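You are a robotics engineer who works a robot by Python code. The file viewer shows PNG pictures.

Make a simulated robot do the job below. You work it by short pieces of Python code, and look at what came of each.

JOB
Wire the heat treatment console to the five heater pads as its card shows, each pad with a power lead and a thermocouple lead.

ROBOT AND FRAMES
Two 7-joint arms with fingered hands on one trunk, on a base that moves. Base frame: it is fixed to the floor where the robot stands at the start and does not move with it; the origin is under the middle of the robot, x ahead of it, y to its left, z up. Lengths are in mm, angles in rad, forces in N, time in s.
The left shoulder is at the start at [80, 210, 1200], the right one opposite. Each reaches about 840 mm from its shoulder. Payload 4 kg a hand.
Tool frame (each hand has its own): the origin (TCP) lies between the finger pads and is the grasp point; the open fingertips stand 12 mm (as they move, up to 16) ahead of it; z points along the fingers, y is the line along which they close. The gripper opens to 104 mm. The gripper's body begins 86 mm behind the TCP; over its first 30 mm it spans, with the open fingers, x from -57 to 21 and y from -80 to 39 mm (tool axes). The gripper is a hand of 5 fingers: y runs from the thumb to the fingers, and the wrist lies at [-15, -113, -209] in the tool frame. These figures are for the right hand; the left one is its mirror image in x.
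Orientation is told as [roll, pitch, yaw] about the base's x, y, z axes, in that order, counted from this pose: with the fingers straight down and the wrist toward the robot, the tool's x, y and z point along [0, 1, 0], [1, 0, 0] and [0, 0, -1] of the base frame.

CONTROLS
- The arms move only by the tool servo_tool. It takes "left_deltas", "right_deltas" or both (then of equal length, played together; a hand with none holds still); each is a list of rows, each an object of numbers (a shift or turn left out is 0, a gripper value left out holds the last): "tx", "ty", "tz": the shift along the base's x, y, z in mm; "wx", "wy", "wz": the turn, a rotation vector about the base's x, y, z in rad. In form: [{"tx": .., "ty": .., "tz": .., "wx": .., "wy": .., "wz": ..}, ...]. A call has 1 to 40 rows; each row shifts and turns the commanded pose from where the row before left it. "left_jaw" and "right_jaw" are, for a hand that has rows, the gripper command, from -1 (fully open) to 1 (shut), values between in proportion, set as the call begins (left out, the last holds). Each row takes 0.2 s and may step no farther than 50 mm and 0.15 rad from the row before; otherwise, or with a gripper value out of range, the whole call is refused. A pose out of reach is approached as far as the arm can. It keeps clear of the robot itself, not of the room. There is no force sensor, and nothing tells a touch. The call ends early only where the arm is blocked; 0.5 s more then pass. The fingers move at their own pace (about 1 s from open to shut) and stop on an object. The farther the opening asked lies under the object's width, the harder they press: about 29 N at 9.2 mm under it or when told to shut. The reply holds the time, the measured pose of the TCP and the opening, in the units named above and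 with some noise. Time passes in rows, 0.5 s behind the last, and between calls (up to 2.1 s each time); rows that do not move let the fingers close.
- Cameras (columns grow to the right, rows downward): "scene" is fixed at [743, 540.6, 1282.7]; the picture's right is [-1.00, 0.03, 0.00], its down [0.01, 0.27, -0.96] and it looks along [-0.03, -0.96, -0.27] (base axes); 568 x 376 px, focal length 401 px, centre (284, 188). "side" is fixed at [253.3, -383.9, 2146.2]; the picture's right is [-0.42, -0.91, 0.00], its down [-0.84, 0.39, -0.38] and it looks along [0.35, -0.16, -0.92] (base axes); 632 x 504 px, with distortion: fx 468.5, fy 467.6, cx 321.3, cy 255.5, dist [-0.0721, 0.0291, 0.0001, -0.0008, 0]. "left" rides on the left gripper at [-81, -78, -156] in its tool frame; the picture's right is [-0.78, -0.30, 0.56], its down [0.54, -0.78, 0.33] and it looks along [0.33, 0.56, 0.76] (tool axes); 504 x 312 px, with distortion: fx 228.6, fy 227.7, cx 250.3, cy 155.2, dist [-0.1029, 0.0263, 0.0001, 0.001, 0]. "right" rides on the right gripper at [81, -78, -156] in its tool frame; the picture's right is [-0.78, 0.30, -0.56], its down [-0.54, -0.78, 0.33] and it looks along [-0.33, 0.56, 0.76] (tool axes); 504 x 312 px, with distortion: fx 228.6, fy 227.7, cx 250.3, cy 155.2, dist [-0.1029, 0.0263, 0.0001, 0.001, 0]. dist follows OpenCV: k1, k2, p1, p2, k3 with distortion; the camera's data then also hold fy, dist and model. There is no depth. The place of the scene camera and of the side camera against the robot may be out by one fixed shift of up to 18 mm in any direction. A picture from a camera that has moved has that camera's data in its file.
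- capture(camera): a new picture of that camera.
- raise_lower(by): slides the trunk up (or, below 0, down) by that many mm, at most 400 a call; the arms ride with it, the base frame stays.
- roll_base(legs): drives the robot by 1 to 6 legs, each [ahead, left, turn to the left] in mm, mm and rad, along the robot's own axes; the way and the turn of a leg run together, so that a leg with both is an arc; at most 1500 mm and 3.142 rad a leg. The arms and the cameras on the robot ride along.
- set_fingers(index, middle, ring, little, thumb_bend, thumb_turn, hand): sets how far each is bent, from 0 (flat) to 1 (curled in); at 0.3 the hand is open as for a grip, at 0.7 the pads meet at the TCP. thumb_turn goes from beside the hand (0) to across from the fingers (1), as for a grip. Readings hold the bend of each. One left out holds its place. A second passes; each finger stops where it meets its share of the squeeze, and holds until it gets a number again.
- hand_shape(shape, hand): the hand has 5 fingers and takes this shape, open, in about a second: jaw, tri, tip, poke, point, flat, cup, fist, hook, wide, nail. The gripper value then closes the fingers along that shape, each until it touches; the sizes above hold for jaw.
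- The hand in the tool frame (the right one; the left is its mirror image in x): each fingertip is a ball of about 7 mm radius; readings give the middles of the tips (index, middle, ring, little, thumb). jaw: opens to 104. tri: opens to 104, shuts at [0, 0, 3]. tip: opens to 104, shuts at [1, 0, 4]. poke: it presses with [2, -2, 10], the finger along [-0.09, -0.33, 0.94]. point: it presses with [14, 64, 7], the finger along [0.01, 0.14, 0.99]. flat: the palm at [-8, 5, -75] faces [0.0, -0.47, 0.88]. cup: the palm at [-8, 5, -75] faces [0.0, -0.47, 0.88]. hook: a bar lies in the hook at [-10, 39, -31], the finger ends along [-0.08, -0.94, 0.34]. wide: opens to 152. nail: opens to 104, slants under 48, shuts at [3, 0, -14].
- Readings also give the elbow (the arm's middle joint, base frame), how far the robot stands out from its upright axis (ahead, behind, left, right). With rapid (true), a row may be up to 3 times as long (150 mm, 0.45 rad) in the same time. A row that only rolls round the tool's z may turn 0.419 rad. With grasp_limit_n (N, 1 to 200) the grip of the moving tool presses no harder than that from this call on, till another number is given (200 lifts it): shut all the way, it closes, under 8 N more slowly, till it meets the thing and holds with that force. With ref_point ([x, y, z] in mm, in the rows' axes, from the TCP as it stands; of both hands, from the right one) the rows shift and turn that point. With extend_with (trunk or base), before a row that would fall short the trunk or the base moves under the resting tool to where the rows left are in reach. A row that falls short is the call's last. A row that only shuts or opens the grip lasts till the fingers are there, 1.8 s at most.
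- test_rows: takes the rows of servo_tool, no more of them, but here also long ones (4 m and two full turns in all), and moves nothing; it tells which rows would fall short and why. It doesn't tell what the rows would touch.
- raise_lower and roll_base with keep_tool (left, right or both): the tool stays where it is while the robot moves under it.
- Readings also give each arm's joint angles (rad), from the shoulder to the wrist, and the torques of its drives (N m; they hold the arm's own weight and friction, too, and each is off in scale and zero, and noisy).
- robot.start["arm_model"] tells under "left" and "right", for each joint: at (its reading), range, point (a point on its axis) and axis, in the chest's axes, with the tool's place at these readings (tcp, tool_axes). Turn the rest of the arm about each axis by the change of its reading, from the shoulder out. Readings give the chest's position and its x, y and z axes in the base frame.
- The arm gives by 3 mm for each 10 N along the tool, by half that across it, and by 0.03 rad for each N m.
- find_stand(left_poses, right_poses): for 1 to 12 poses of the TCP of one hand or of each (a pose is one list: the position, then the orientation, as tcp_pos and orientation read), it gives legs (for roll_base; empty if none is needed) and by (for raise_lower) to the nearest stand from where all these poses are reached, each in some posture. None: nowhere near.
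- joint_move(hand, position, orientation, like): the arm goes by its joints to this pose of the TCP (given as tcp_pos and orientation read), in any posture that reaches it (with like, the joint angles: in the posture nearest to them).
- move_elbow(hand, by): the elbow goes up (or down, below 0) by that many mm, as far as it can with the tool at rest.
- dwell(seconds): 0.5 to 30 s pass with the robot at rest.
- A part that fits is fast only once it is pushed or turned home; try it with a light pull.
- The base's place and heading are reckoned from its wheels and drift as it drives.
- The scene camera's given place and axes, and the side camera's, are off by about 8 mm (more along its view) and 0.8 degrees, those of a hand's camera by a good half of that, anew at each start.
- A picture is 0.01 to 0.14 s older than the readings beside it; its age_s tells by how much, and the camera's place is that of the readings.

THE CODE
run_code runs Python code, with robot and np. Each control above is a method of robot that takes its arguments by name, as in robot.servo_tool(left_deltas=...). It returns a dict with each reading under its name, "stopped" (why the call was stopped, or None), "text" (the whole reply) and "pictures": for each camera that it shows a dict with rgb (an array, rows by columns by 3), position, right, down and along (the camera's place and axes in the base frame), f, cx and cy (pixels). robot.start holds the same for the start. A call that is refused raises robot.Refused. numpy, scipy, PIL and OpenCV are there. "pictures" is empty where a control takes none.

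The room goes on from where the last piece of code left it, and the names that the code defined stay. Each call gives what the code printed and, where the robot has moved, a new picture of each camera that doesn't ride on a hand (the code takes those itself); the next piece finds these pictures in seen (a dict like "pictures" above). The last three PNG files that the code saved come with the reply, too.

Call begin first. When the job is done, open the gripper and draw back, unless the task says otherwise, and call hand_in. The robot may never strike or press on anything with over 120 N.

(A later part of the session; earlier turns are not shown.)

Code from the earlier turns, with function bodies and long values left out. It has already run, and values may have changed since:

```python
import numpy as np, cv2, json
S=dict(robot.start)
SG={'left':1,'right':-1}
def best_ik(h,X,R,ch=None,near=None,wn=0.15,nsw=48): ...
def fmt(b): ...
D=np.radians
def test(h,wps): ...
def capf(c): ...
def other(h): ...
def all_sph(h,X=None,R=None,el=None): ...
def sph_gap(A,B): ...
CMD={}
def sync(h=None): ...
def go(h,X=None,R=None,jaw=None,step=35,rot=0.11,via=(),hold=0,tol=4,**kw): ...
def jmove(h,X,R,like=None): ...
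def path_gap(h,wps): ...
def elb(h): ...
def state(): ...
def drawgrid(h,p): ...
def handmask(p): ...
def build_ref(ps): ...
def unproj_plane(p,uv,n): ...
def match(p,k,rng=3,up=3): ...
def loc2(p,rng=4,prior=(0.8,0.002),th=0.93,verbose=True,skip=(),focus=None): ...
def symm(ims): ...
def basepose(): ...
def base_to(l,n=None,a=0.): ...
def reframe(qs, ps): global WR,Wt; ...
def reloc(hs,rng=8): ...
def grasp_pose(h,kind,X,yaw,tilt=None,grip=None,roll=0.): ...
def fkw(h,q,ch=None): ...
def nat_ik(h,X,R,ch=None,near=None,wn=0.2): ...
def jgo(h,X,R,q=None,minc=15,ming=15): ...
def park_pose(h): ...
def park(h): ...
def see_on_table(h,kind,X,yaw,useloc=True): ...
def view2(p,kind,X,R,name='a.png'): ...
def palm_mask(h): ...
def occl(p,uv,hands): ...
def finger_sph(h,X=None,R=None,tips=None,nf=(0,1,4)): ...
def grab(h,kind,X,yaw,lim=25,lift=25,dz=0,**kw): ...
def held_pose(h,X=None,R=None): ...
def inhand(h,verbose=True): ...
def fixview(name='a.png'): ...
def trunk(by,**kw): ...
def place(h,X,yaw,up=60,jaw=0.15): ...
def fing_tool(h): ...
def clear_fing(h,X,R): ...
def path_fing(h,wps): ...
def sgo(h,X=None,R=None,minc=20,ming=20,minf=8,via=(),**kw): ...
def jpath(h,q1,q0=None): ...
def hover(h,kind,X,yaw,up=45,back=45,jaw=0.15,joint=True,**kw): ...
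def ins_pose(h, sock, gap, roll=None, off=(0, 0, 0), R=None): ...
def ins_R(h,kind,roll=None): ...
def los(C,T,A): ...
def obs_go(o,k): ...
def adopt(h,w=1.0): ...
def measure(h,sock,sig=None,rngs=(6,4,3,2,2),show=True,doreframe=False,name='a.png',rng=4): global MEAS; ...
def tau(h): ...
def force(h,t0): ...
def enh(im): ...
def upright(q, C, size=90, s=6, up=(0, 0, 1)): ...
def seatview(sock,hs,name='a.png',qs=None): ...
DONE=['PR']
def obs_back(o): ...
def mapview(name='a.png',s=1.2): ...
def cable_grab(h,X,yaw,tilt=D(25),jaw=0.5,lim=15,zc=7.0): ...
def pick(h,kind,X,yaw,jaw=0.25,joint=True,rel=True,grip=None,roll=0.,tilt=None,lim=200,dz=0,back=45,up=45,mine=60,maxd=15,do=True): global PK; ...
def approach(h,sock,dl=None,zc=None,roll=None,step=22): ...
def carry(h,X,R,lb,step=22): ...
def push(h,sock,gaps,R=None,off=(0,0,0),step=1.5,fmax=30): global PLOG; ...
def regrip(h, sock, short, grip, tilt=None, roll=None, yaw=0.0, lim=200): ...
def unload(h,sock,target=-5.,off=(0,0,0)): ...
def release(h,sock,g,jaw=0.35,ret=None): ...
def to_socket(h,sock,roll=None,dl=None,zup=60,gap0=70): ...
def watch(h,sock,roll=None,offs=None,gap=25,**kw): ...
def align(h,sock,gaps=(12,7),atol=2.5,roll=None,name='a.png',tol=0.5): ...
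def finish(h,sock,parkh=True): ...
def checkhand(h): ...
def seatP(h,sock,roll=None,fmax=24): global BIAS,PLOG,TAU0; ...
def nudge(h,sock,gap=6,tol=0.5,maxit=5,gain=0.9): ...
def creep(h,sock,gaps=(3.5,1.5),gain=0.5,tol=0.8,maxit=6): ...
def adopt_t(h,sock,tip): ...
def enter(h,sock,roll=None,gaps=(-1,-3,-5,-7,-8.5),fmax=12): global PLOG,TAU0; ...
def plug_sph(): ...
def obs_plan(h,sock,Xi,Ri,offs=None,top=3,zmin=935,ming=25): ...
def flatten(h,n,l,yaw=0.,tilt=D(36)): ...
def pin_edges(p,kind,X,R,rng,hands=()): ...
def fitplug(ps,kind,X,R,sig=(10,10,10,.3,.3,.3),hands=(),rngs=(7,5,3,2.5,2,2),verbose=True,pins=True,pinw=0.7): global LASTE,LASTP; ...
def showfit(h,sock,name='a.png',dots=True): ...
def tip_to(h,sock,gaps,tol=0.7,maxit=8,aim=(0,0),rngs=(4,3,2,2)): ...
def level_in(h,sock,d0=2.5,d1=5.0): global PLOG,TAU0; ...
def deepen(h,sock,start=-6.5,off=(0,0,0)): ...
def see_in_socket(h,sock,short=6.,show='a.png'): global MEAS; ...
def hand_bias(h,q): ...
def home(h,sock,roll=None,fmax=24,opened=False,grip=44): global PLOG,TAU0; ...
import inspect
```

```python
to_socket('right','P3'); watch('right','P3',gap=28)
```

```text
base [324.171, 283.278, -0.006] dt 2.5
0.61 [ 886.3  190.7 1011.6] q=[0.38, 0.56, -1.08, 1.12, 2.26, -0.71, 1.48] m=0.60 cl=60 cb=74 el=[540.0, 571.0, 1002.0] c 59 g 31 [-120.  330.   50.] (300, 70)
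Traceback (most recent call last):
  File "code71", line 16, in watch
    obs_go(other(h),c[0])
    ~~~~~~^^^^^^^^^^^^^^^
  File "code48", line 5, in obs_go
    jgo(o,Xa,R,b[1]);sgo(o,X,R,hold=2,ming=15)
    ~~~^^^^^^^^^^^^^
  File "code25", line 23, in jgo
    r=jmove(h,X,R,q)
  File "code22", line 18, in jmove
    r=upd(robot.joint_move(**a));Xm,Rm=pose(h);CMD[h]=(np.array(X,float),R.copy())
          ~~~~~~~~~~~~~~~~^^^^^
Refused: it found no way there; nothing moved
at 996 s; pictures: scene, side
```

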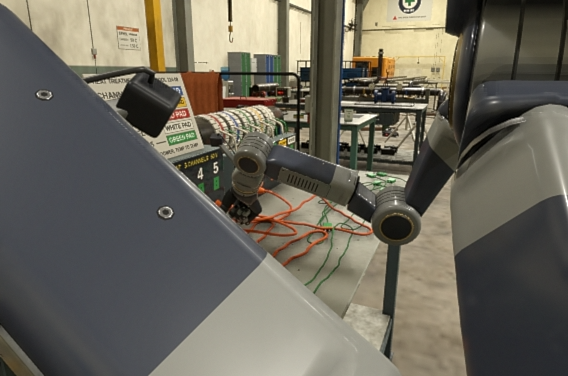

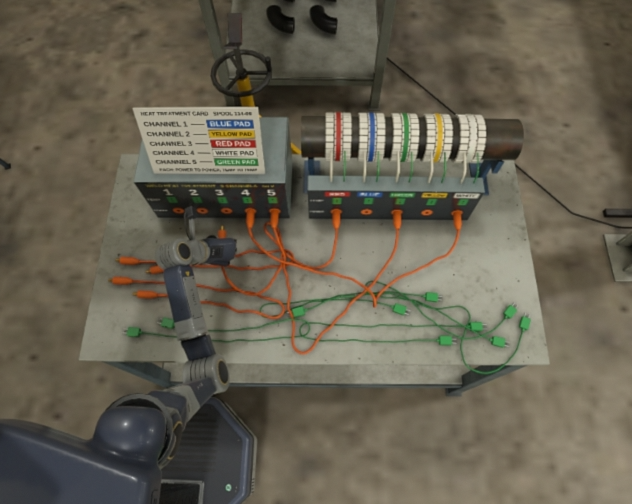

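```python
state()
Xi,Ri=ins_pose('right','P3',-15);c=obs_plan('right','P3',Xi,Ri,top=8)
k=c[0];X,R=k[1],k[2];Xa=X+[-20,70,50];b=best_ik('left',Xa,R,near=k[3][1],wn=2);print(fmt(b),jpath('left',b[1]))
print(test('left',[(Xa,R)])['text'][:600])
```

```text
left [ 729.   654.1 1080.2] [1.51, 1.06, -0.98, 1.83, 1.47, -1.64, -0.48] el [ 405.9  750.1 1108.5] w 11.7
right [940.4  55.3 923.6] [0.16, 0.57, -0.42, 1.38, -0.3, -1.53, 2.02] el [546.4  45.6 998.7] w 15.7
chest [ 328.5  286.7 1261.8]
0.61 [ 886.3  190.7 1011.6] q=[0.38, 0.56, -1.08, 1.12, 2.26, -0.71, 1.48] m=0.60 cl=60 cb=74 el=[540.0, 571.0, 1002.0] c 59 g 31 [-120.  330.   50.] (300, 70)
0.54 [875.3 147.2 953.9] q=[0.31, 0.83, -1.33, 1.09, 1.96, -0.69, 2.2] m=0.80 cl=104 cb=112 el=[609.0, 583.0, 1054.0] c 43 g 31 [-110.  290.   50.] (380, 150)
0.61 [ 892.1  190.  1010.7] q=[0.4, 0.63, -1.06, 1.18, 1.97, -0.78, 2.16] m=0.84 cl=103 cb=86 el=[556.0, 579.0, 1013.0] c 78 g 31 [-120.  330.   50.] (340, 100)
0.59 [870.8 187.  979.7] q=[0.41, 0.58, -1.09, 1.15, 1.96, -0.78, 1.75] m=0.90 cl=72 cb=80 el=[543.0, 577.0, 1005.0] c 52 g 46 [-120.  330.   50.] (340, 100)
0.55 [862.1 187.8 954.7] q=[0.39, 0.63, -1.06, 1.18, 1.66, -0.93, 2.2] m=0.81 cl=101 cb=85 el=[556.0, 578.0, 1012.0] c 42 g 59 [-120.  330.   50.] (380, 150)
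0.61 [ 873.1  185.7 1004.2] q=[0.43, 0.63, -1.09, 1.28, 1.7, -0.8, 2.11] m=0.89 cl=122 cb=88 el=[553.0, 584.0, 1013.0] c 83 g 34 [-120.  330.   90.] (340, 100)
0.6 [867.2 166.  960. ] q=[0.21, 0.69, -0.91, 1.27, 1.14, -1.06, 2.41] m=0.60 cl=142 cb=78 el=[582.0, 550.0, 1022.0] c 64 g 39 [-110.  290.  130.] (380, 150)
0.52 [870.2 158.5 937.2] q=[0.21, 0.63, -0.92, 1.18, 1.27, -0.91, 2.2] m=0.80 cl=119 cb=70 el=[568.0, 548.0, 1012.0] c 33 g 50 [-110.  290.   90.] (380, 150)
q=[0.75, 0.54, -1.22, 1.4, 2.08, -0.8, 1.74] m=0.78 cl=116 cb=99 el=[504.0, 613.0, 1001.0] (115, 71, 1062)
every row is in reach
left fingertips at the last pose, as now bent (base frame): [[892.0, -156.0, 1055.0], [886.0, -105.0, 1038.0], [871.0, -95.0, 1038.0], [860.0, -88.0, 1036.0], [896.0, -140.0, 1074.0]]
at 996 s; pictures: scene, side
```

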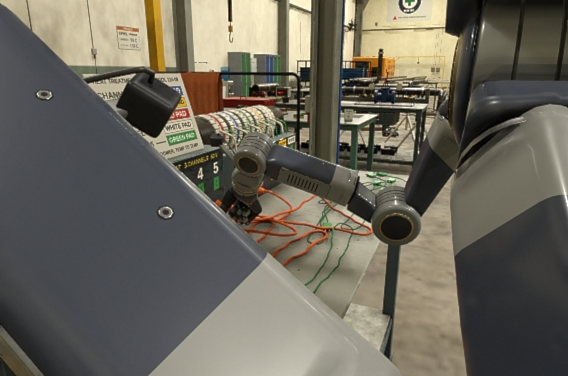

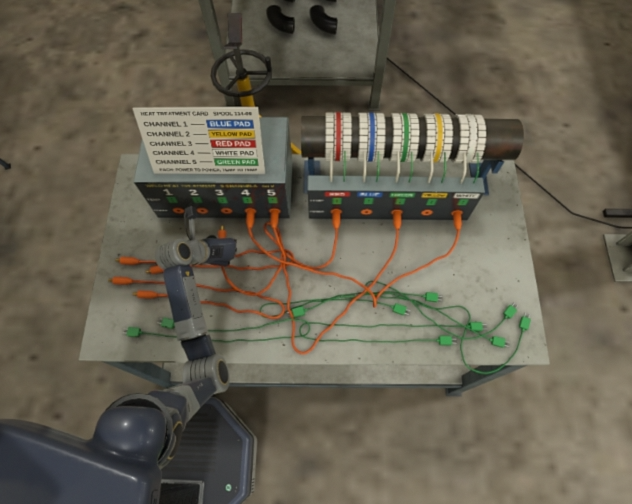

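```python
def obs_go(o,k):
    X,R=k[1],k[2];Xa=X+[-20,SG[o]*70,50];b=best_ik(o,Xa,R,near=k[3][1],wn=2)
    if S[o+'_gripper_width']>20: go(o,jaw=0.8,hold=2)
    try: jgo(o,Xa,R,b[1])
    except robot.Refused as e:
        print('joint move refused, going by rows');sgo(o,Xa,R)
    sgo(o,X,R,hold=2,ming=15)
watch('right','P3',gap=28); state()
```

```text
0.61 [ 886.3  190.7 1011.6] q=[0.38, 0.56, -1.08, 1.12, 2.26, -0.71, 1.48] m=0.60 cl=60 cb=74 el=[540.0, 571.0, 1002.0] c 59 g 31 [-120.  330.   50.] (300, 70)
joint move refused, going by rows
loc [(9, [-0.5, -0.6, -0.4]), (5, [-1.0, 1.0, -0.4])] reframe [1.1 0.1 0.2] yaw 0.0009
TIP [-31.    3.7   5.1] yaw 3.4 pitch 9.1  hand-cmd [-1.6  1.2  1.6] edges [61, 27] w 15.7
left [ 884.7  190.2 1011.7] [0.34, 0.5, -0.95, 1.13, 2.14, -0.76, 1.52] el [527.2 553.7 995.2] w 11.7
right [965.7  53.7 912.6] [0.14, 0.64, -0.41, 1.24, -0.29, -1.47, 2.05] el [ 562.5   42.8 1010.6] w 15.7
chest [ 326.7  284.8 1263.6]
at 1006 s; pictures: scene, side, a.png
```

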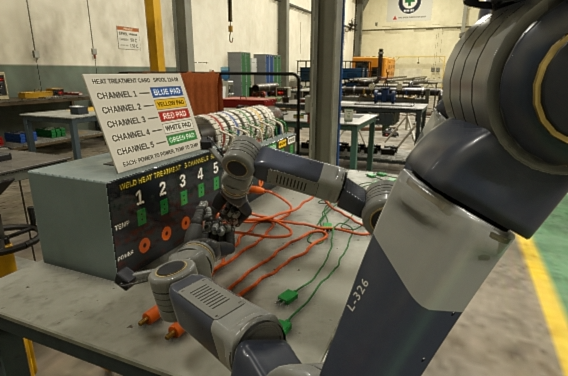

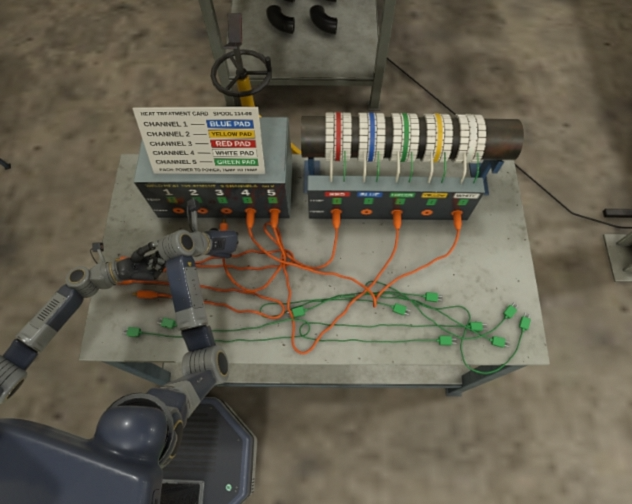

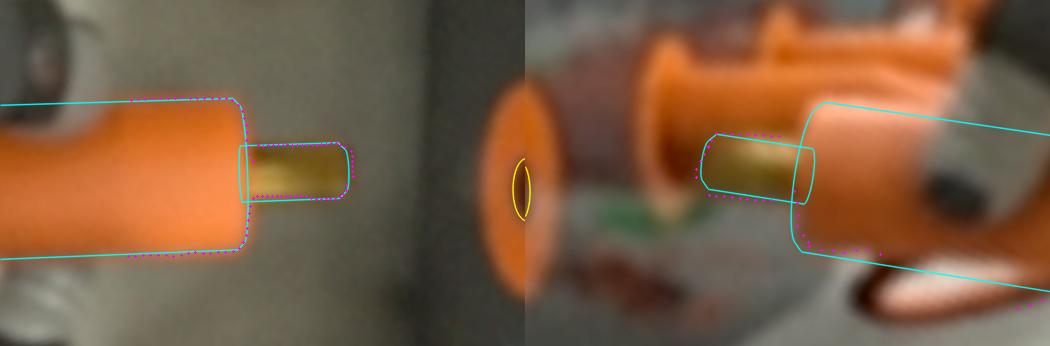

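```python
h='right';sock='P3'
adopt(h);X,R=ins_pose(h,sock,20);sgo(h,X,R,step=5,rot=0.05,hold=3,minc=3,minf=2);measure(h,sock,show=False)
tip_to(h,sock,(12,6,3),tol=0.7,maxit=6);showfit(h,sock)
```

```text
loc [(4, [0.2, -0.3, 0.9]), (4, [-0.1, 0.6, -0.2])] TIP [-19.4  -0.5  -0.8] yaw -0.8 pitch -3.3  hand-cmd [-0.2  0.9  0.4] edges [64, 33] w 15.7
loc [(3, [0.2, -0.3, 0.6]), (5, [-0.1, 0.6, -0.2])] TIP [-12.9   0.2  -0.8] yaw -0.3 pitch -2.0  hand-cmd [-0.7  1.2  0.3] edges [64, 33] w 15.7
loc [(2, [-0.2, -0.5, -0.1]), (5, [-0.1, 0.7, -0.2])] TIP [-6.6 -0.4  1.2] yaw -0.6 pitch -1.1  hand-cmd [-0.2  0.8  0.5] edges [65, 38] w 15.7
loc [(2, [-1.5, 0.2, -0.2]), (5, [-0.1, 0.7, -0.2])] TIP [-3.5 -0.9 -0.6] yaw -0.6 pitch -2.4  hand-cmd [-0.6  0.  -0.1] edges [66, 38] w 15.7
loc [(2, [-1.0, 0.3, 0.0]), (5, [-0.1, 0.7, -0.2])] TIP [-3.  0. -1.] yaw -0.8 pitch -3.4  hand-cmd [-0.4  0.6 -0.2] edges [66, 37] w 15.7
loc [(2, [-1.1, 0.2, 0.0]), (5, [-0.2, 0.6, -0.2])] TIP [-3.1  0.  -1. ] yaw -0.8 pitch -3.6  hand-cmd [-0.5  0.5 -0.8] edges [65, 38] w 15.7
loc [(2, [-1.1, 0.2, 0.0]), (5, [-0.2, 0.6, -0.2])] TIP [-2.9  0.  -1. ] yaw -0.7 pitch -3.0  hand-cmd [-0.6  0.6 -1.3] edges [64, 39] w 15.7
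at 1014 s; pictures: scene, side, a.png
```

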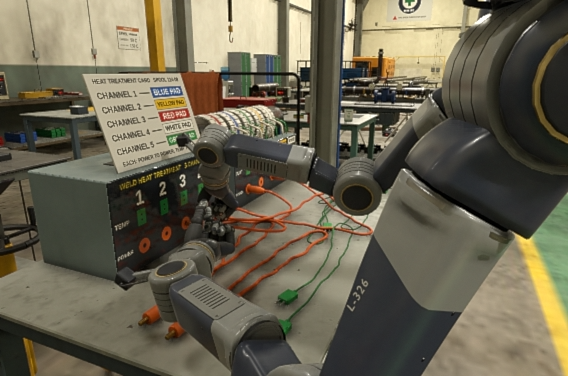

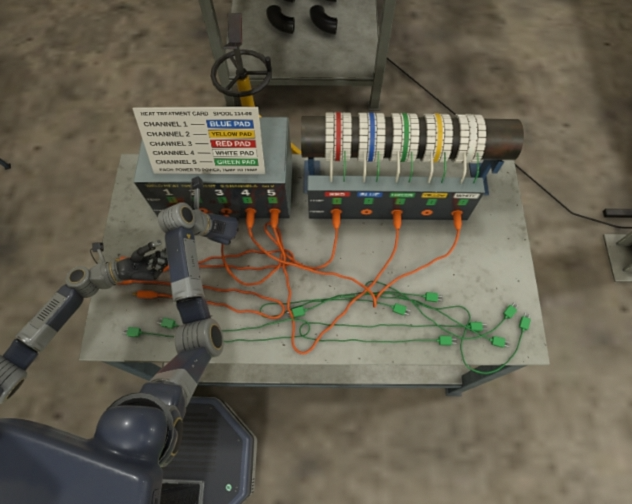

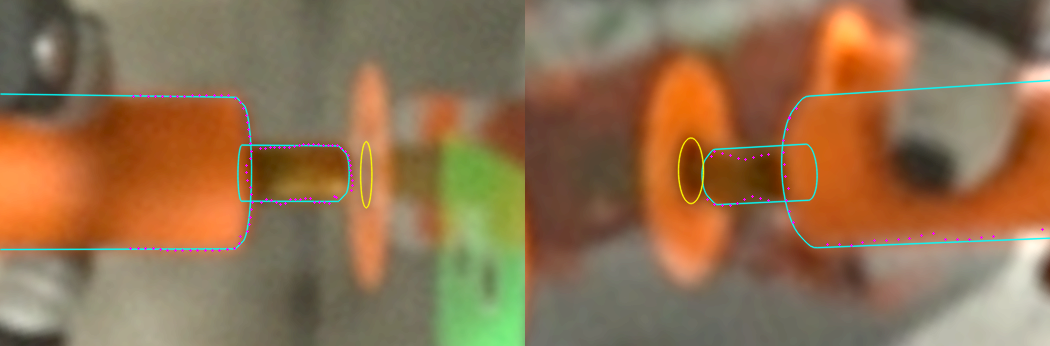

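```python
ok=enter(h,sock);print(ok)
measure(h,sock)
if ok: ok=deepen(h,sock,start=-10);print(ok)
```

```text
depth:dev/F 1:-1.4/1(-1,-2) 3:-0.2/-0(0,0) 5:-2.5/2(1,-0) 7:-2.1/4(0,0) 8:-3.4/5(0,-0) w 15.7 [[1.7, 13.4, 4.0], [-0.2, -14.8, 3.2]]
True
loc [(2, [-0.6, -0.3, 0.2]), (5, [-0.1, 0.6, -0.2])] TIP [ 4.4 -0.8  0.1] yaw -1.5 pitch -3.2  hand-cmd [-3.6  0.2 -1.2] edges [59, 24] w 15.7
depth:dev/F 10:-4.2/7(0,-1) 12:-1.7/6(0,1) 13:-2.9/6(0,1) 14:-4.9/8(0,1) 16:-4.6/10(1,1) 18:-4.4/12(0,2) LIMIT w 15.7 [[-0.2, 13.9, 3.6], [-1.9, -15.4, 1.3]]
depth:dev/F 14:-2.2/8(0,2) w 15.7 [[1.0, 14.3, 3.8], [-1.0, -14.9, 2.5]]
True
at 1022 s; pictures: scene, side, a.png
```

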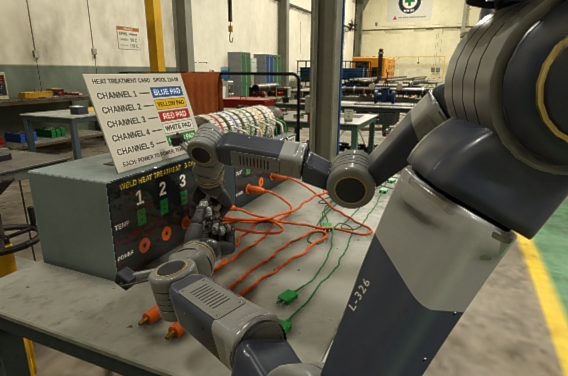

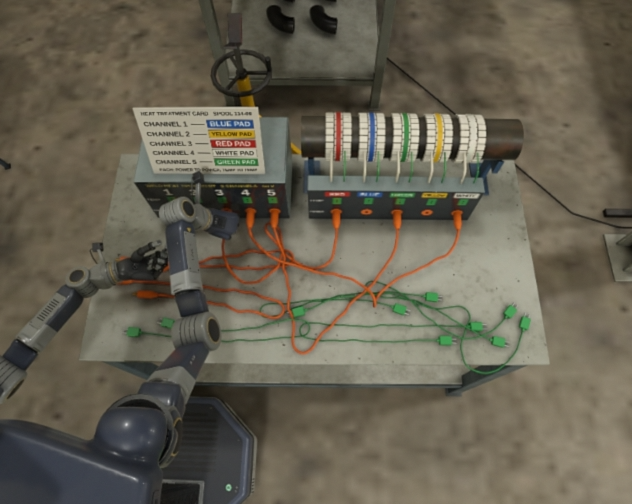

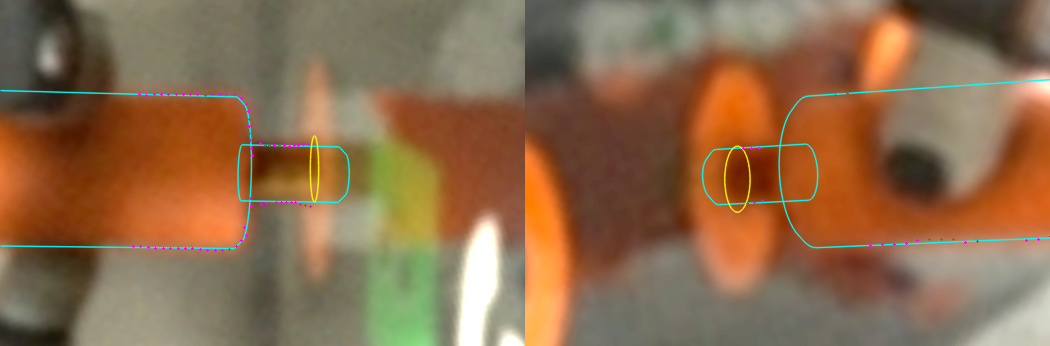

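```python
print(home(h,sock))
```

```text
in socket: face [-3.9  0.1 -0.1] tail [-49.9   0.7   1.8] edges [95, 35]
regrip 10.9 [[0.2, 13.0, 4.9], [-0.3, -14.3, 2.7]] bias [-0.2  0.9  0.2]
home 13:-1.6/3(1,3) 15:-3.2/7(0,1) 17:-4.5/11(1,1) 19:-6.0/15(2,0) 21:-4.4/12(3,0) 23:-6.2/14(4,2) 25:-7.4/17(4,-1) 27:-9.0/21(3,-1) drop seen [[0.3, 14.7, 5.5], [-2.0, -12.1, 1.4]]
True
at 1037 s; pictures: scene, side, b.png
```

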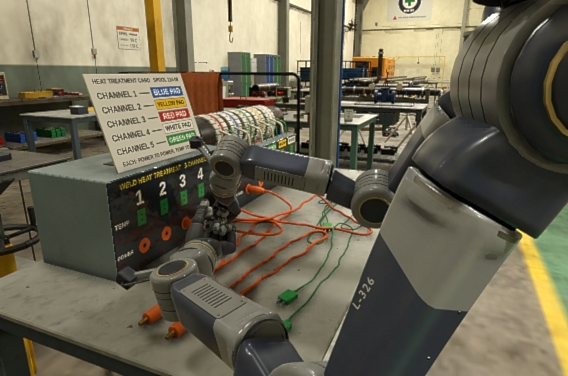

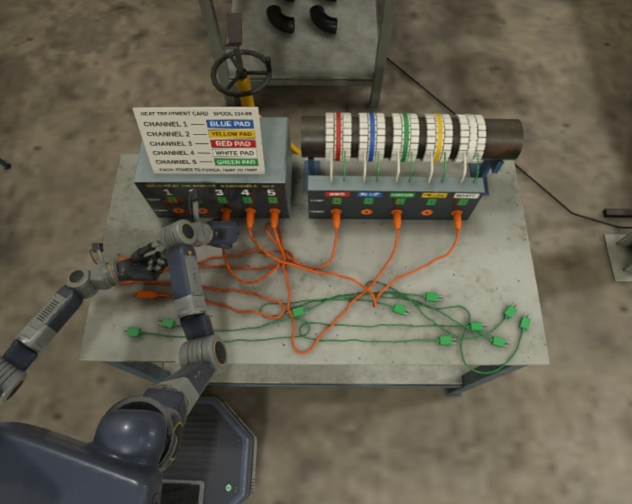

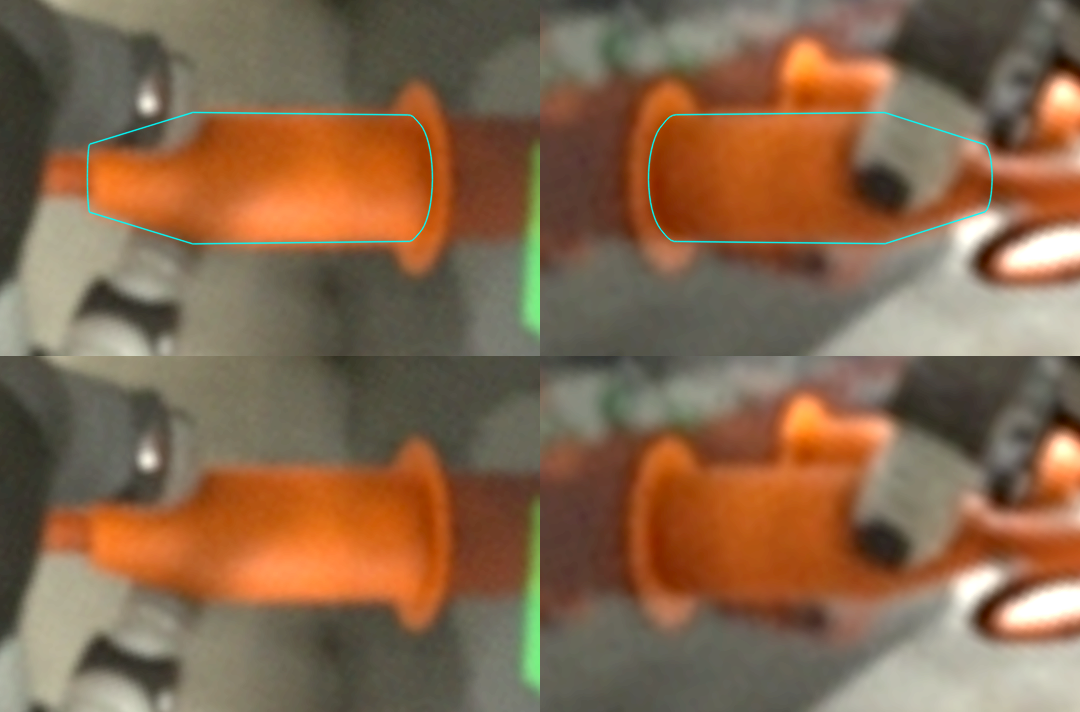

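```python
def park(h):
    X,R=park_pose(h)
    try: jgo(h,X,R)
    except robot.Refused as e:
        print('park by rows');sgo(h,X,R)
finish(h,sock);print(DONE);state();mapview('a.png')
```

```text
pulled with 6.0 N at 11.9 dev [3.3 1.  1.3]
['PR', 'PG', 'P5', 'PW', 'P4', 'P3']
left [ 723.5  653.2 1080.7] [1.52, 1.06, -0.98, 1.84, 1.47, -1.65, -0.47] el [ 399.8  749.6 1106.1] w 11.7
right [ 722.4  -87.4 1078.4] [1.51, 1.06, -0.99, 1.82, 1.47, -1.64, -0.48] el [ 399.6 -182.9 1106.8] w 35.9
chest [ 326.7  285.1 1263.4]
at 1054 s; pictures: scene, side, b.png, a.png
```

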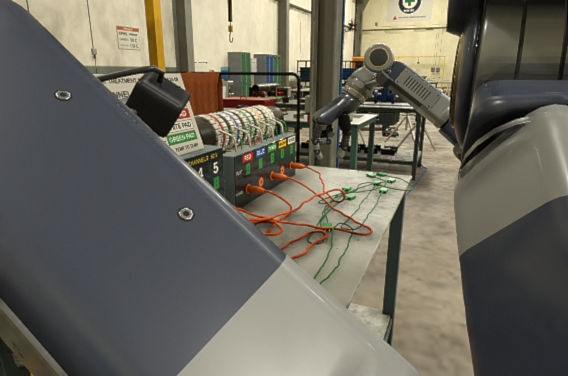

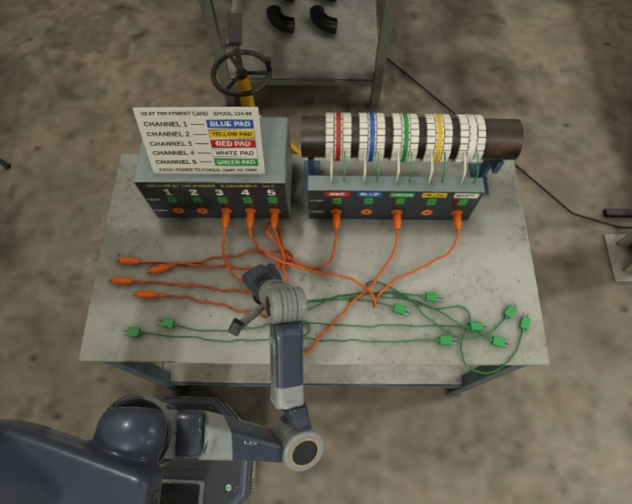

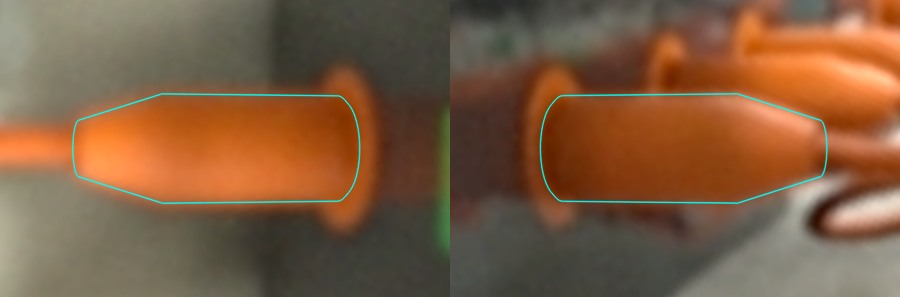

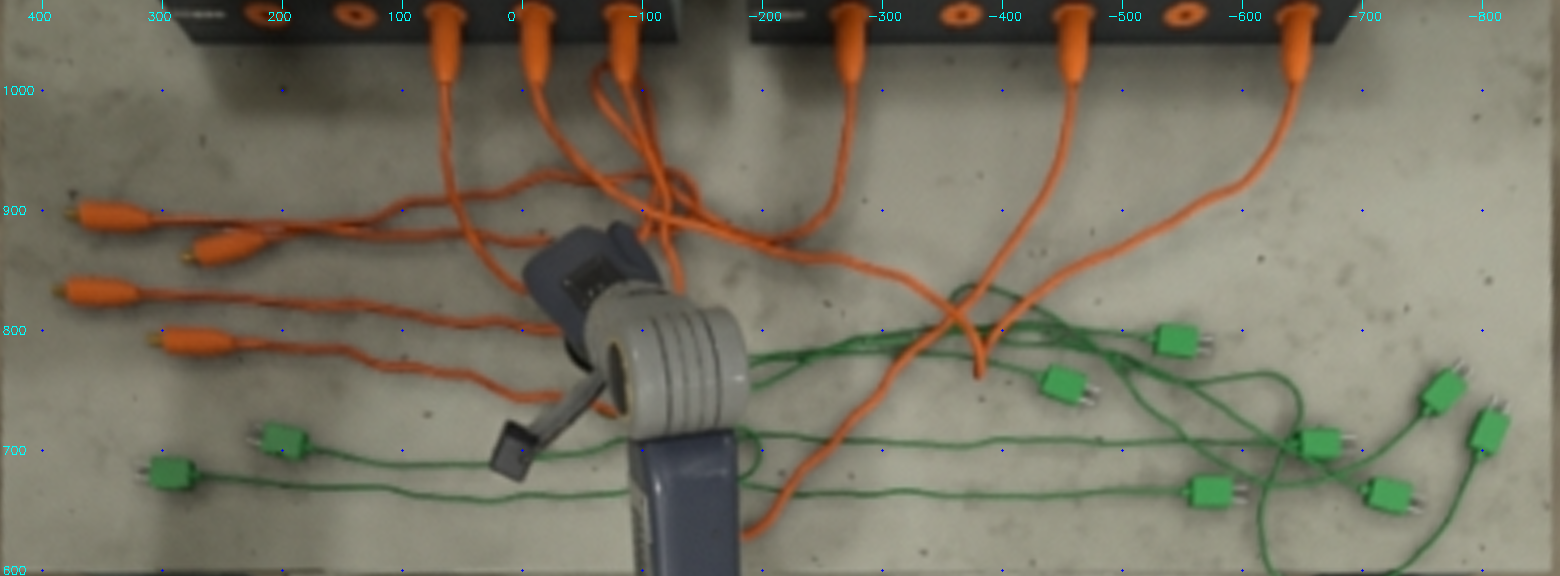

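```python
pick('right','P',(896,367),D(88),lim=25,do=False)
print(PK)
```

```text
q=[0.25, 0.49, -0.74, 1.41, 0.42, -0.94, 0.7] m=1.07 cl=97 cb=45 el=[522.0, 32.0, 992.0]
loc2 right 7 P1 T1 L1 P2 T2 L2 tc med 0.11 max 0.27 [-0.8 -0.3  1. ] [ 0.7 -0.4  1.8]
reframe [ 0.6 -0.2 -0.3] yaw -0.0013
loc2 right 7 P1 T1 L1 P2 T2 L2 tc med 0.11 max 0.28 [-0.1 -0.2  0.7] [ 0.6 -0.5  0.5]
fit [893.5 362.1 871.2] axis [0.053, 0.998, 0.03] [96] [28]
yaw 87.0
look first
(array([893.5, 362.1, 871.2]), np.float64(1.5179291398586428))
at 1061 s; pictures: scene, side, a.png
```

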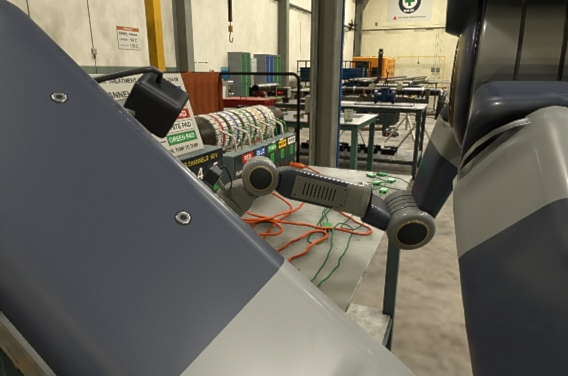

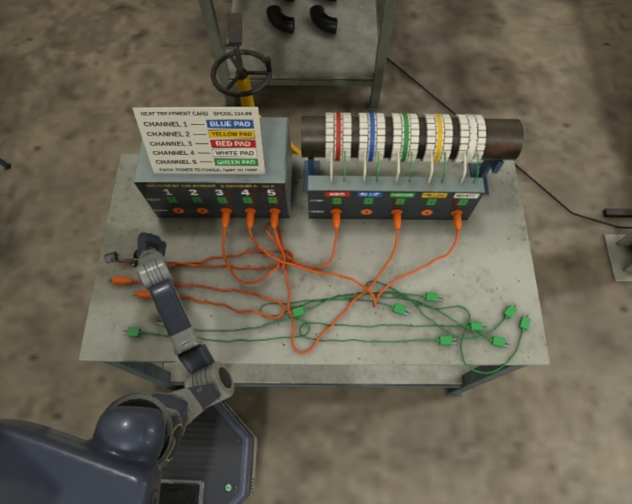

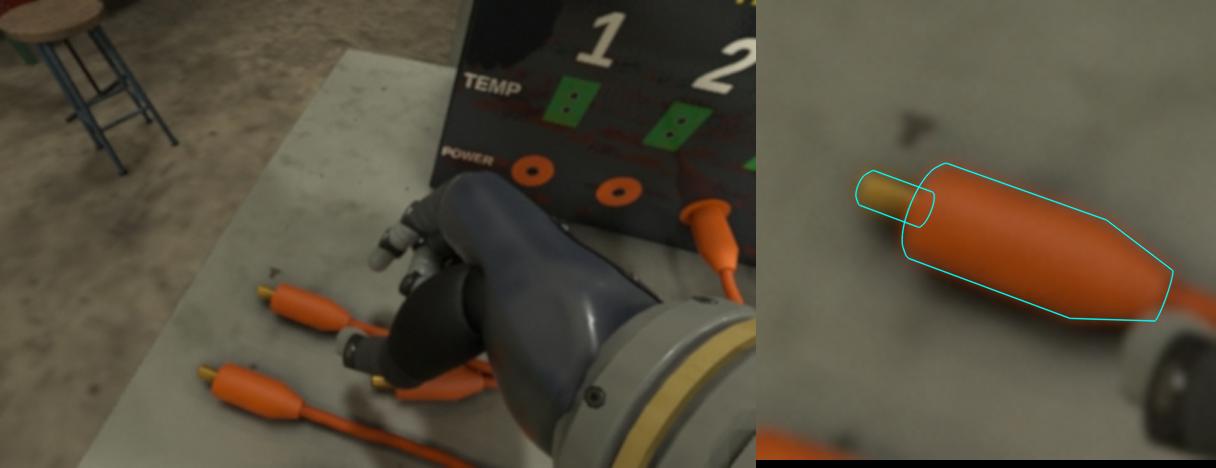

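```python
h='right';sock='P2'
grab(h,'P',*PK,lim=25); checkhand(h)
sgo(h,CMD[h][0]+[0,0,60],step=15,hold=1)
to_socket(h,sock,dl=200,zup=50); watch(h,sock,gap=28)
```

```text
down err [ 0.9  0.2 -2. ]
width 14.4 [[1.0, 12.0, 4.7], [-9.1, -2.1, -57.9], [-0.4, -16.8, 2.2]]
width 14.4 [[1.2, 13.6, 4.5], [-9.8, -2.5, -59.2], [-0.4, -16.8, 2.2]]
in hand: shift [-0.8  2.6 -0. ] turn deg [ 1.4 -4.3  4.6] edges 58 w 14.4
base [320.703, 328.68, -0.006] dt 2.3
0.62 [ 886.3  262.7 1011.6] q=[0.48, 0.58, -1.15, 1.12, 2.3, -0.76, 1.47] m=0.56 cl=69 cb=87 el=[533.0, 631.0, 1007.0] c 69 g 31 [-120.  330.   50.] (300, 70)
joint move refused, going by rows
loc [(6, [0.4, 0.7, 2.0]), (4, [-0.9, 0.6, 0.0])] reframe [ 0.4 -0.5 -0.4] yaw 0.0004
TIP [-28.7   1.3   3.3] yaw -0.1 pitch 4.2  hand-cmd [ 0.5 -0.5 -0.5] edges [60, 43] w 13.4
at 1086 s; pictures: scene, side, p.png, a.png
```

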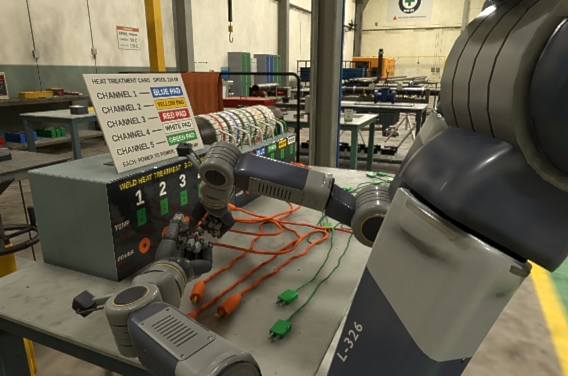

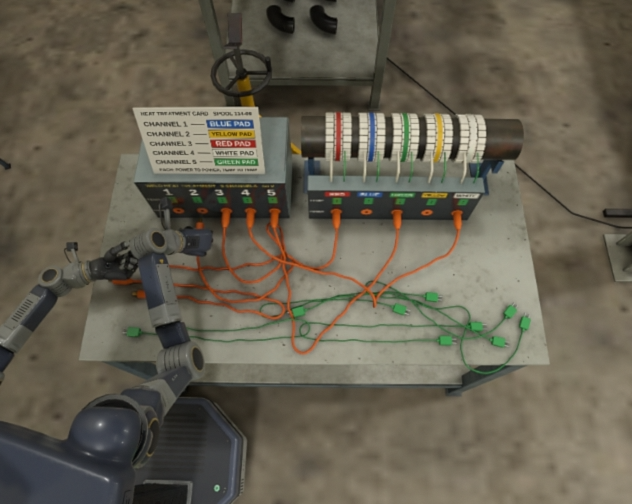

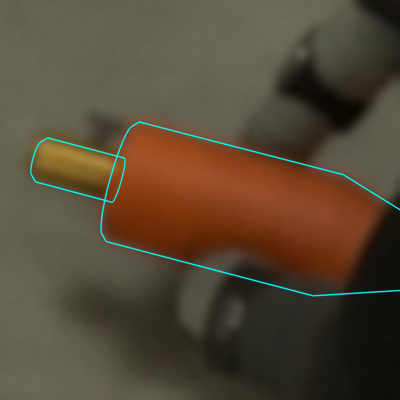

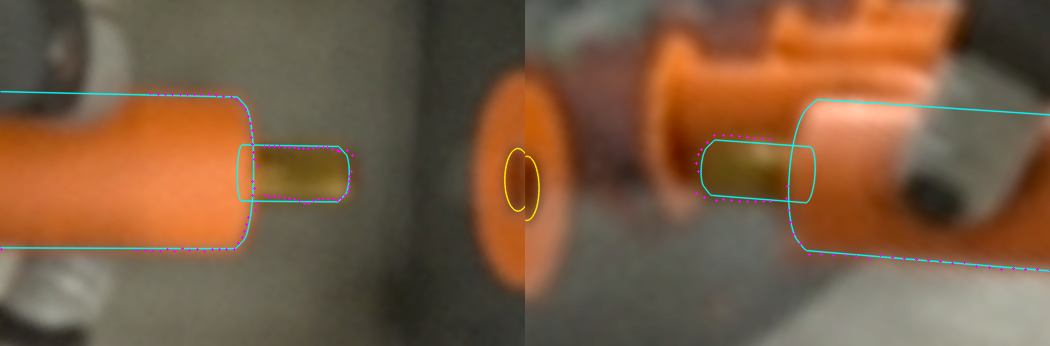

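```python
tip_to(h,sock,(18,11,6,3),tol=0.8,maxit=6);showfit(h,sock,'p.png')
t=MEAS['tip'];a=MEAS['R'][:,0]
if np.linalg.norm(t[1:])<1.3 and np.linalg.norm(a[1:])<0.1:
    ok=enter(h,sock);measure(h,sock)
    if ok and MEAS['tip'][0]>3: print(deepen(h,sock,start=-10))
```

```text
loc [(6, [-1.0, 0.2, 0.3]), (4, [-0.5, -0.0, -0.2])] TIP [-21.7   0.5   0.3] yaw -0.1 pitch 3.7  hand-cmd [-1.6 -0.5 -0.5] edges [61, 41] w 13.8
loc [(6, [0.3, 0.4, 1.3]), (4, [-0.5, -0.0, -0.2])] TIP [-10.6   0.8  -0.1] yaw 0.3 pitch 3.8  hand-cmd [-0.3 -0.1 -0.6] edges [61, 43] w 13.8
loc [(4, [0.1, 0.2, 0.2]), (5, [-0.3, -0.2, -0.1])] TIP [-6.3  0.7 -0.1] yaw 0.5 pitch 4.2  hand-cmd [-0.5  0.1 -0.9] edges [59, 46] w 13.8
loc [(4, [0.2, -0.8, 0.0]), (5, [-0.3, -0.2, -0.2])] TIP [-3.5 -0.4 -0.6] yaw 0.3 pitch 3.9  hand-cmd [-0.6 -0.5 -1.1] edges [61, 49] w 13.8
depth:dev/F 1:-1.7/0(0,1) 3:-1.4/0(1,2) 5:-2.6/3(1,2) 7:-3.2/6(1,0) 8:-4.2/7(1,1) w 13.8 [[0.2, 12.4, 4.0], [-0.8, -17.2, 2.0]]
loc [(4, [-0.1, -1.7, 0.5]), (5, [-0.1, 0.1, 0.7])] TIP [ 4.1 -0.6 -0.7] yaw -0.0 pitch 3.2  hand-cmd [-3.6 -0.9 -1.4] edges [58, 37] w 13.8
depth:dev/F 10:-1.5/5(0,2) 12:-2.8/7(1,1) 13:-3.9/9(1,1) 14:-5.8/12(-0,-0) LIMIT w 13.9 [[0.2, 12.4, 4.0], [-1.4, -16.9, 2.0]]
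depth:dev/F 11:-2.7/6(1,1) w 13.6 [[0.2, 12.4, 4.0], [0.2, -17.2, 2.2]]
True
at 1099 s; pictures: scene, side, p.png, a.png
```

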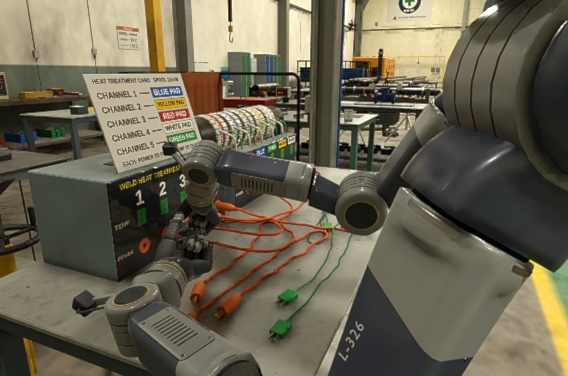

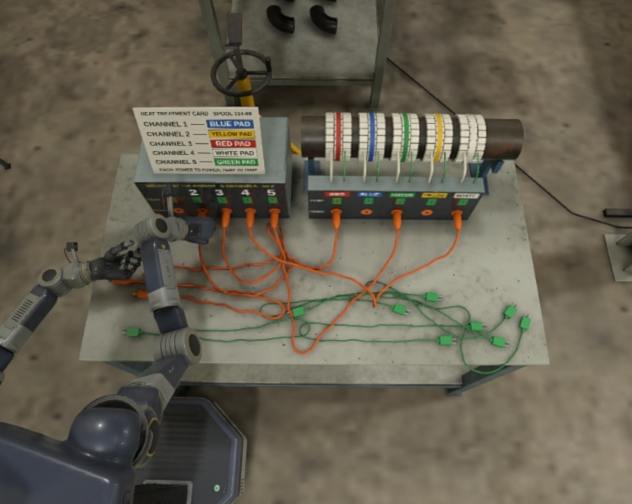

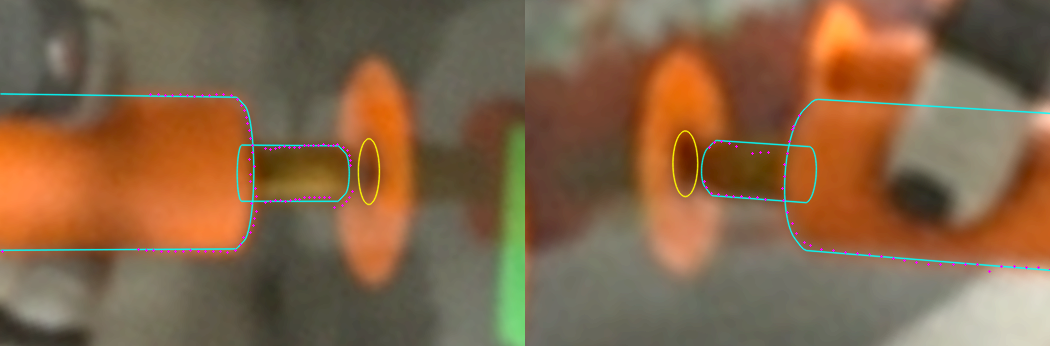

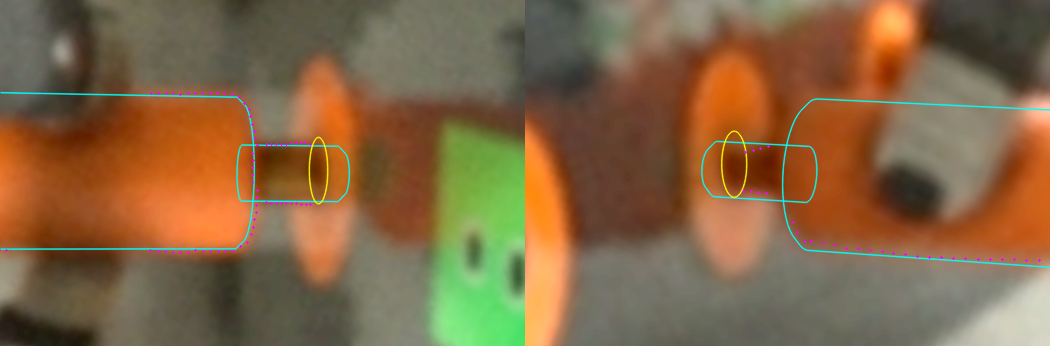

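```python
print(home(h,sock))
```

```text
in socket: face [-5.7 -0.1  0. ] tail [-51.6  -0.3  -1.9] edges [97, 35]
regrip 12.1 [[1.6, 11.9, 4.6], [0.1, -15.4, 2.6]] bias [-0.2 -0.4 -1.2]
home 11:-1.7/4(1,1) 13:-5.2/6(1,2) 15:-4.1/7(2,2) 17:-5.2/11(2,3) 19:-6.9/14(2,2) 21:-6.2/11(4,4) 23:-9.0/14(4,3) 25:-10.5/17(4,3) 27:-10.6/20(4,3) drop seen [[-0.6, 13.1, 4.5], [-2.5, -14.6, 2.1]]
True
at 1114 s; pictures: scene, side, b.png
```

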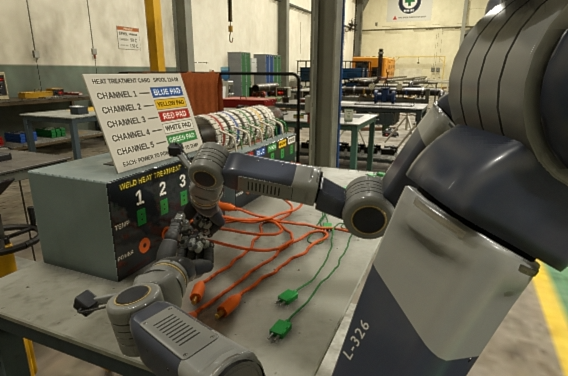

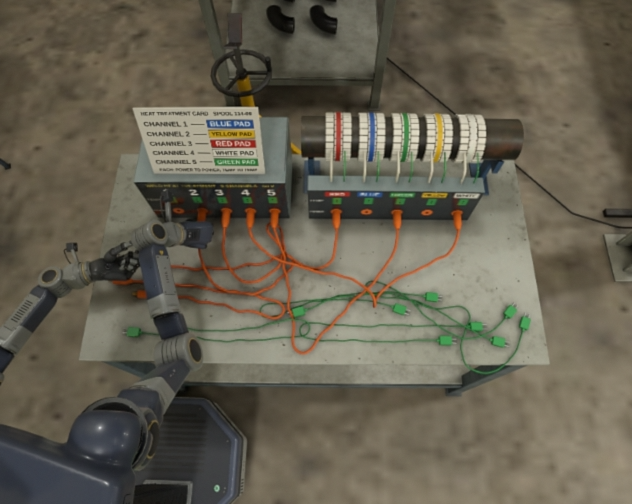

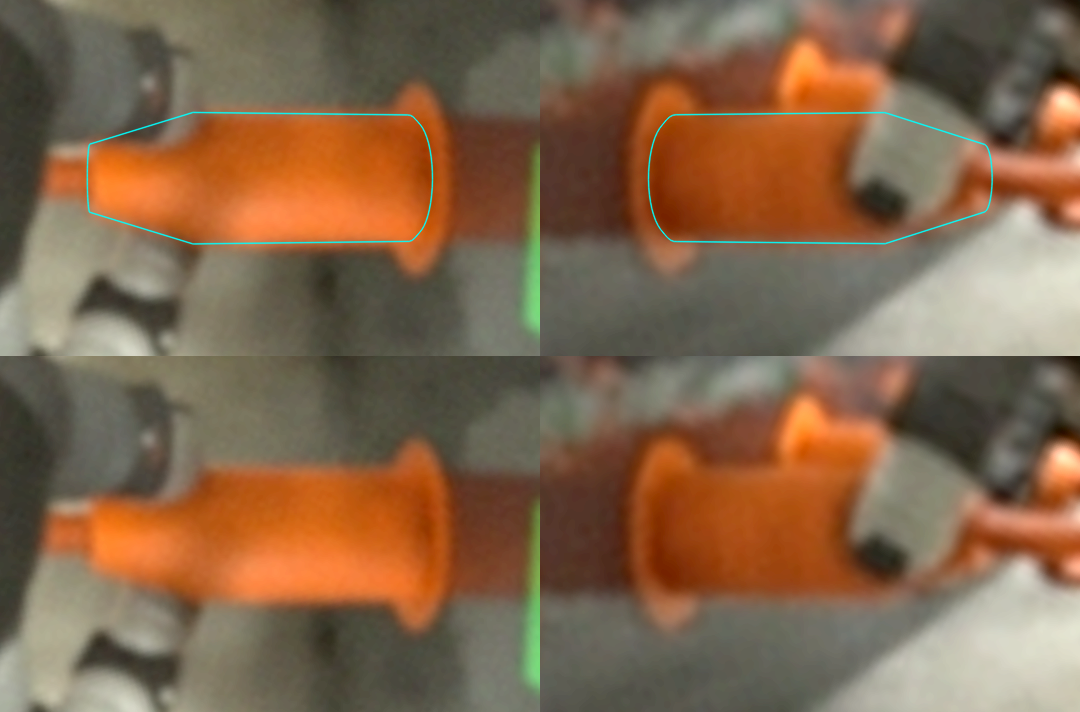

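```python
finish(h,sock);print(DONE);base_to(190);mapview('a.png')
```

```text
pulled with 4.2 N at 12.7 dev [ 2.1 -1.2 -1.5]
go left off by [ 0.6  4.2 -2.1] 0.007
['PR', 'PG', 'P5', 'PW', 'P4', 'P3', 'P2']
base [318.777, 186.691, -0.007] dt 2.3
at 1134 s; pictures: scene, side, b.png, a.png
```

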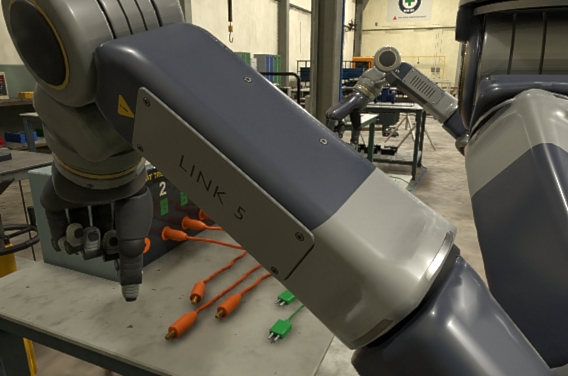

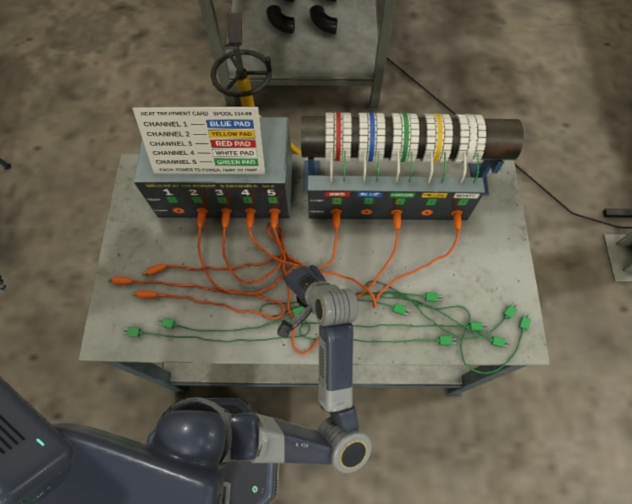

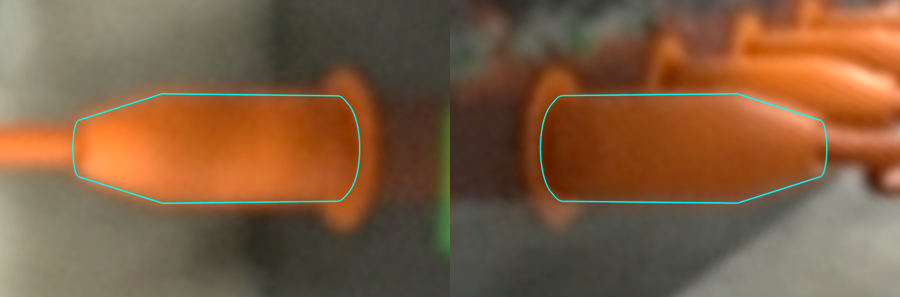

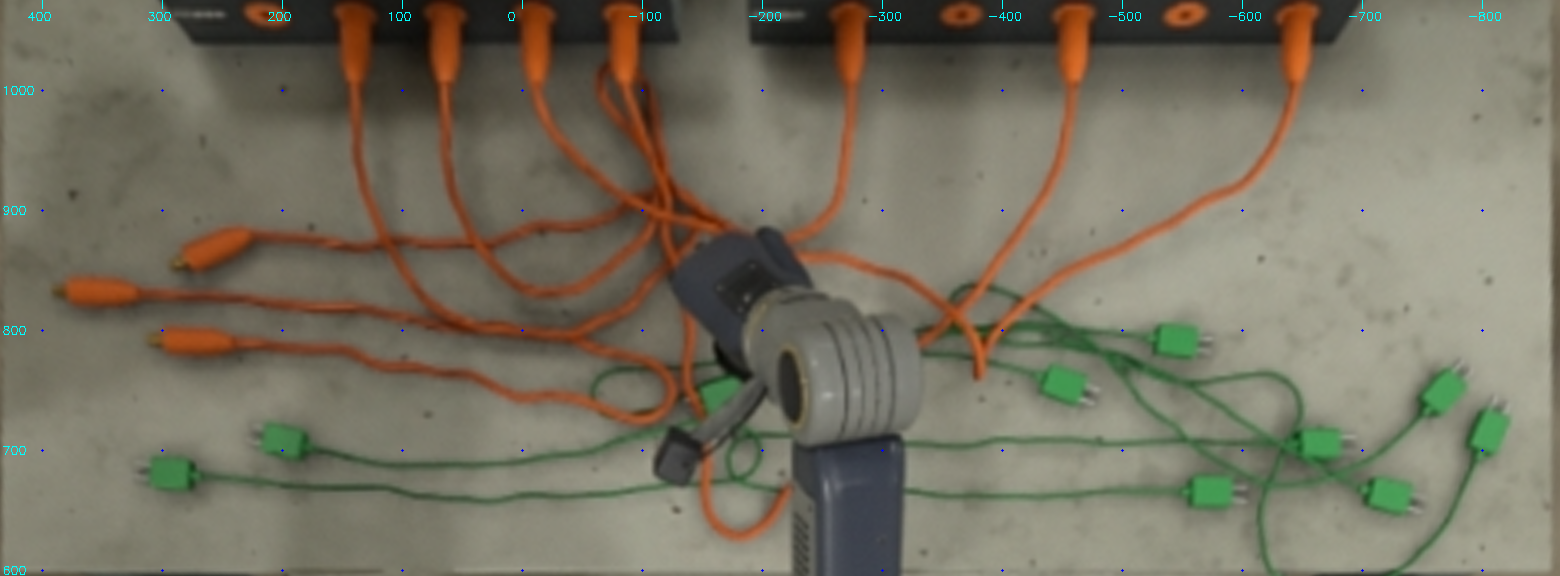

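```python
pick('right','P',(856,275),D(114),lim=25,do=False)
print(PK)
```

```text
q=[0.22, 0.65, -0.66, 1.16, 0.94, -1.04, 0.04] m=0.96 cl=104 cb=65 el=[560.0, -68.0, 1016.0]
loc2 right 6 T1 L1 T2 L2 H1 tc med 0.09 max 0.13 [-0.2  0.5  1.3] [0.9 1.7 2.1]
reframe [ 0.4 -1.  -0.3] yaw -0.0014
loc2 right 6 T1 L1 T2 L2 H1 tc med 0.09 max 0.13 [ 0.  -0.2  0.8] [0.7 0.5 0.5]
fit [857.5 275.9 871.2] axis [-0.398, 0.917, 0.01] [101] [29]
yaw 113.4
look first
(array([857.5, 275.9, 871.2]), np.float64(1.979970839011024))
at 1139 s; pictures: scene, side, a.png
```

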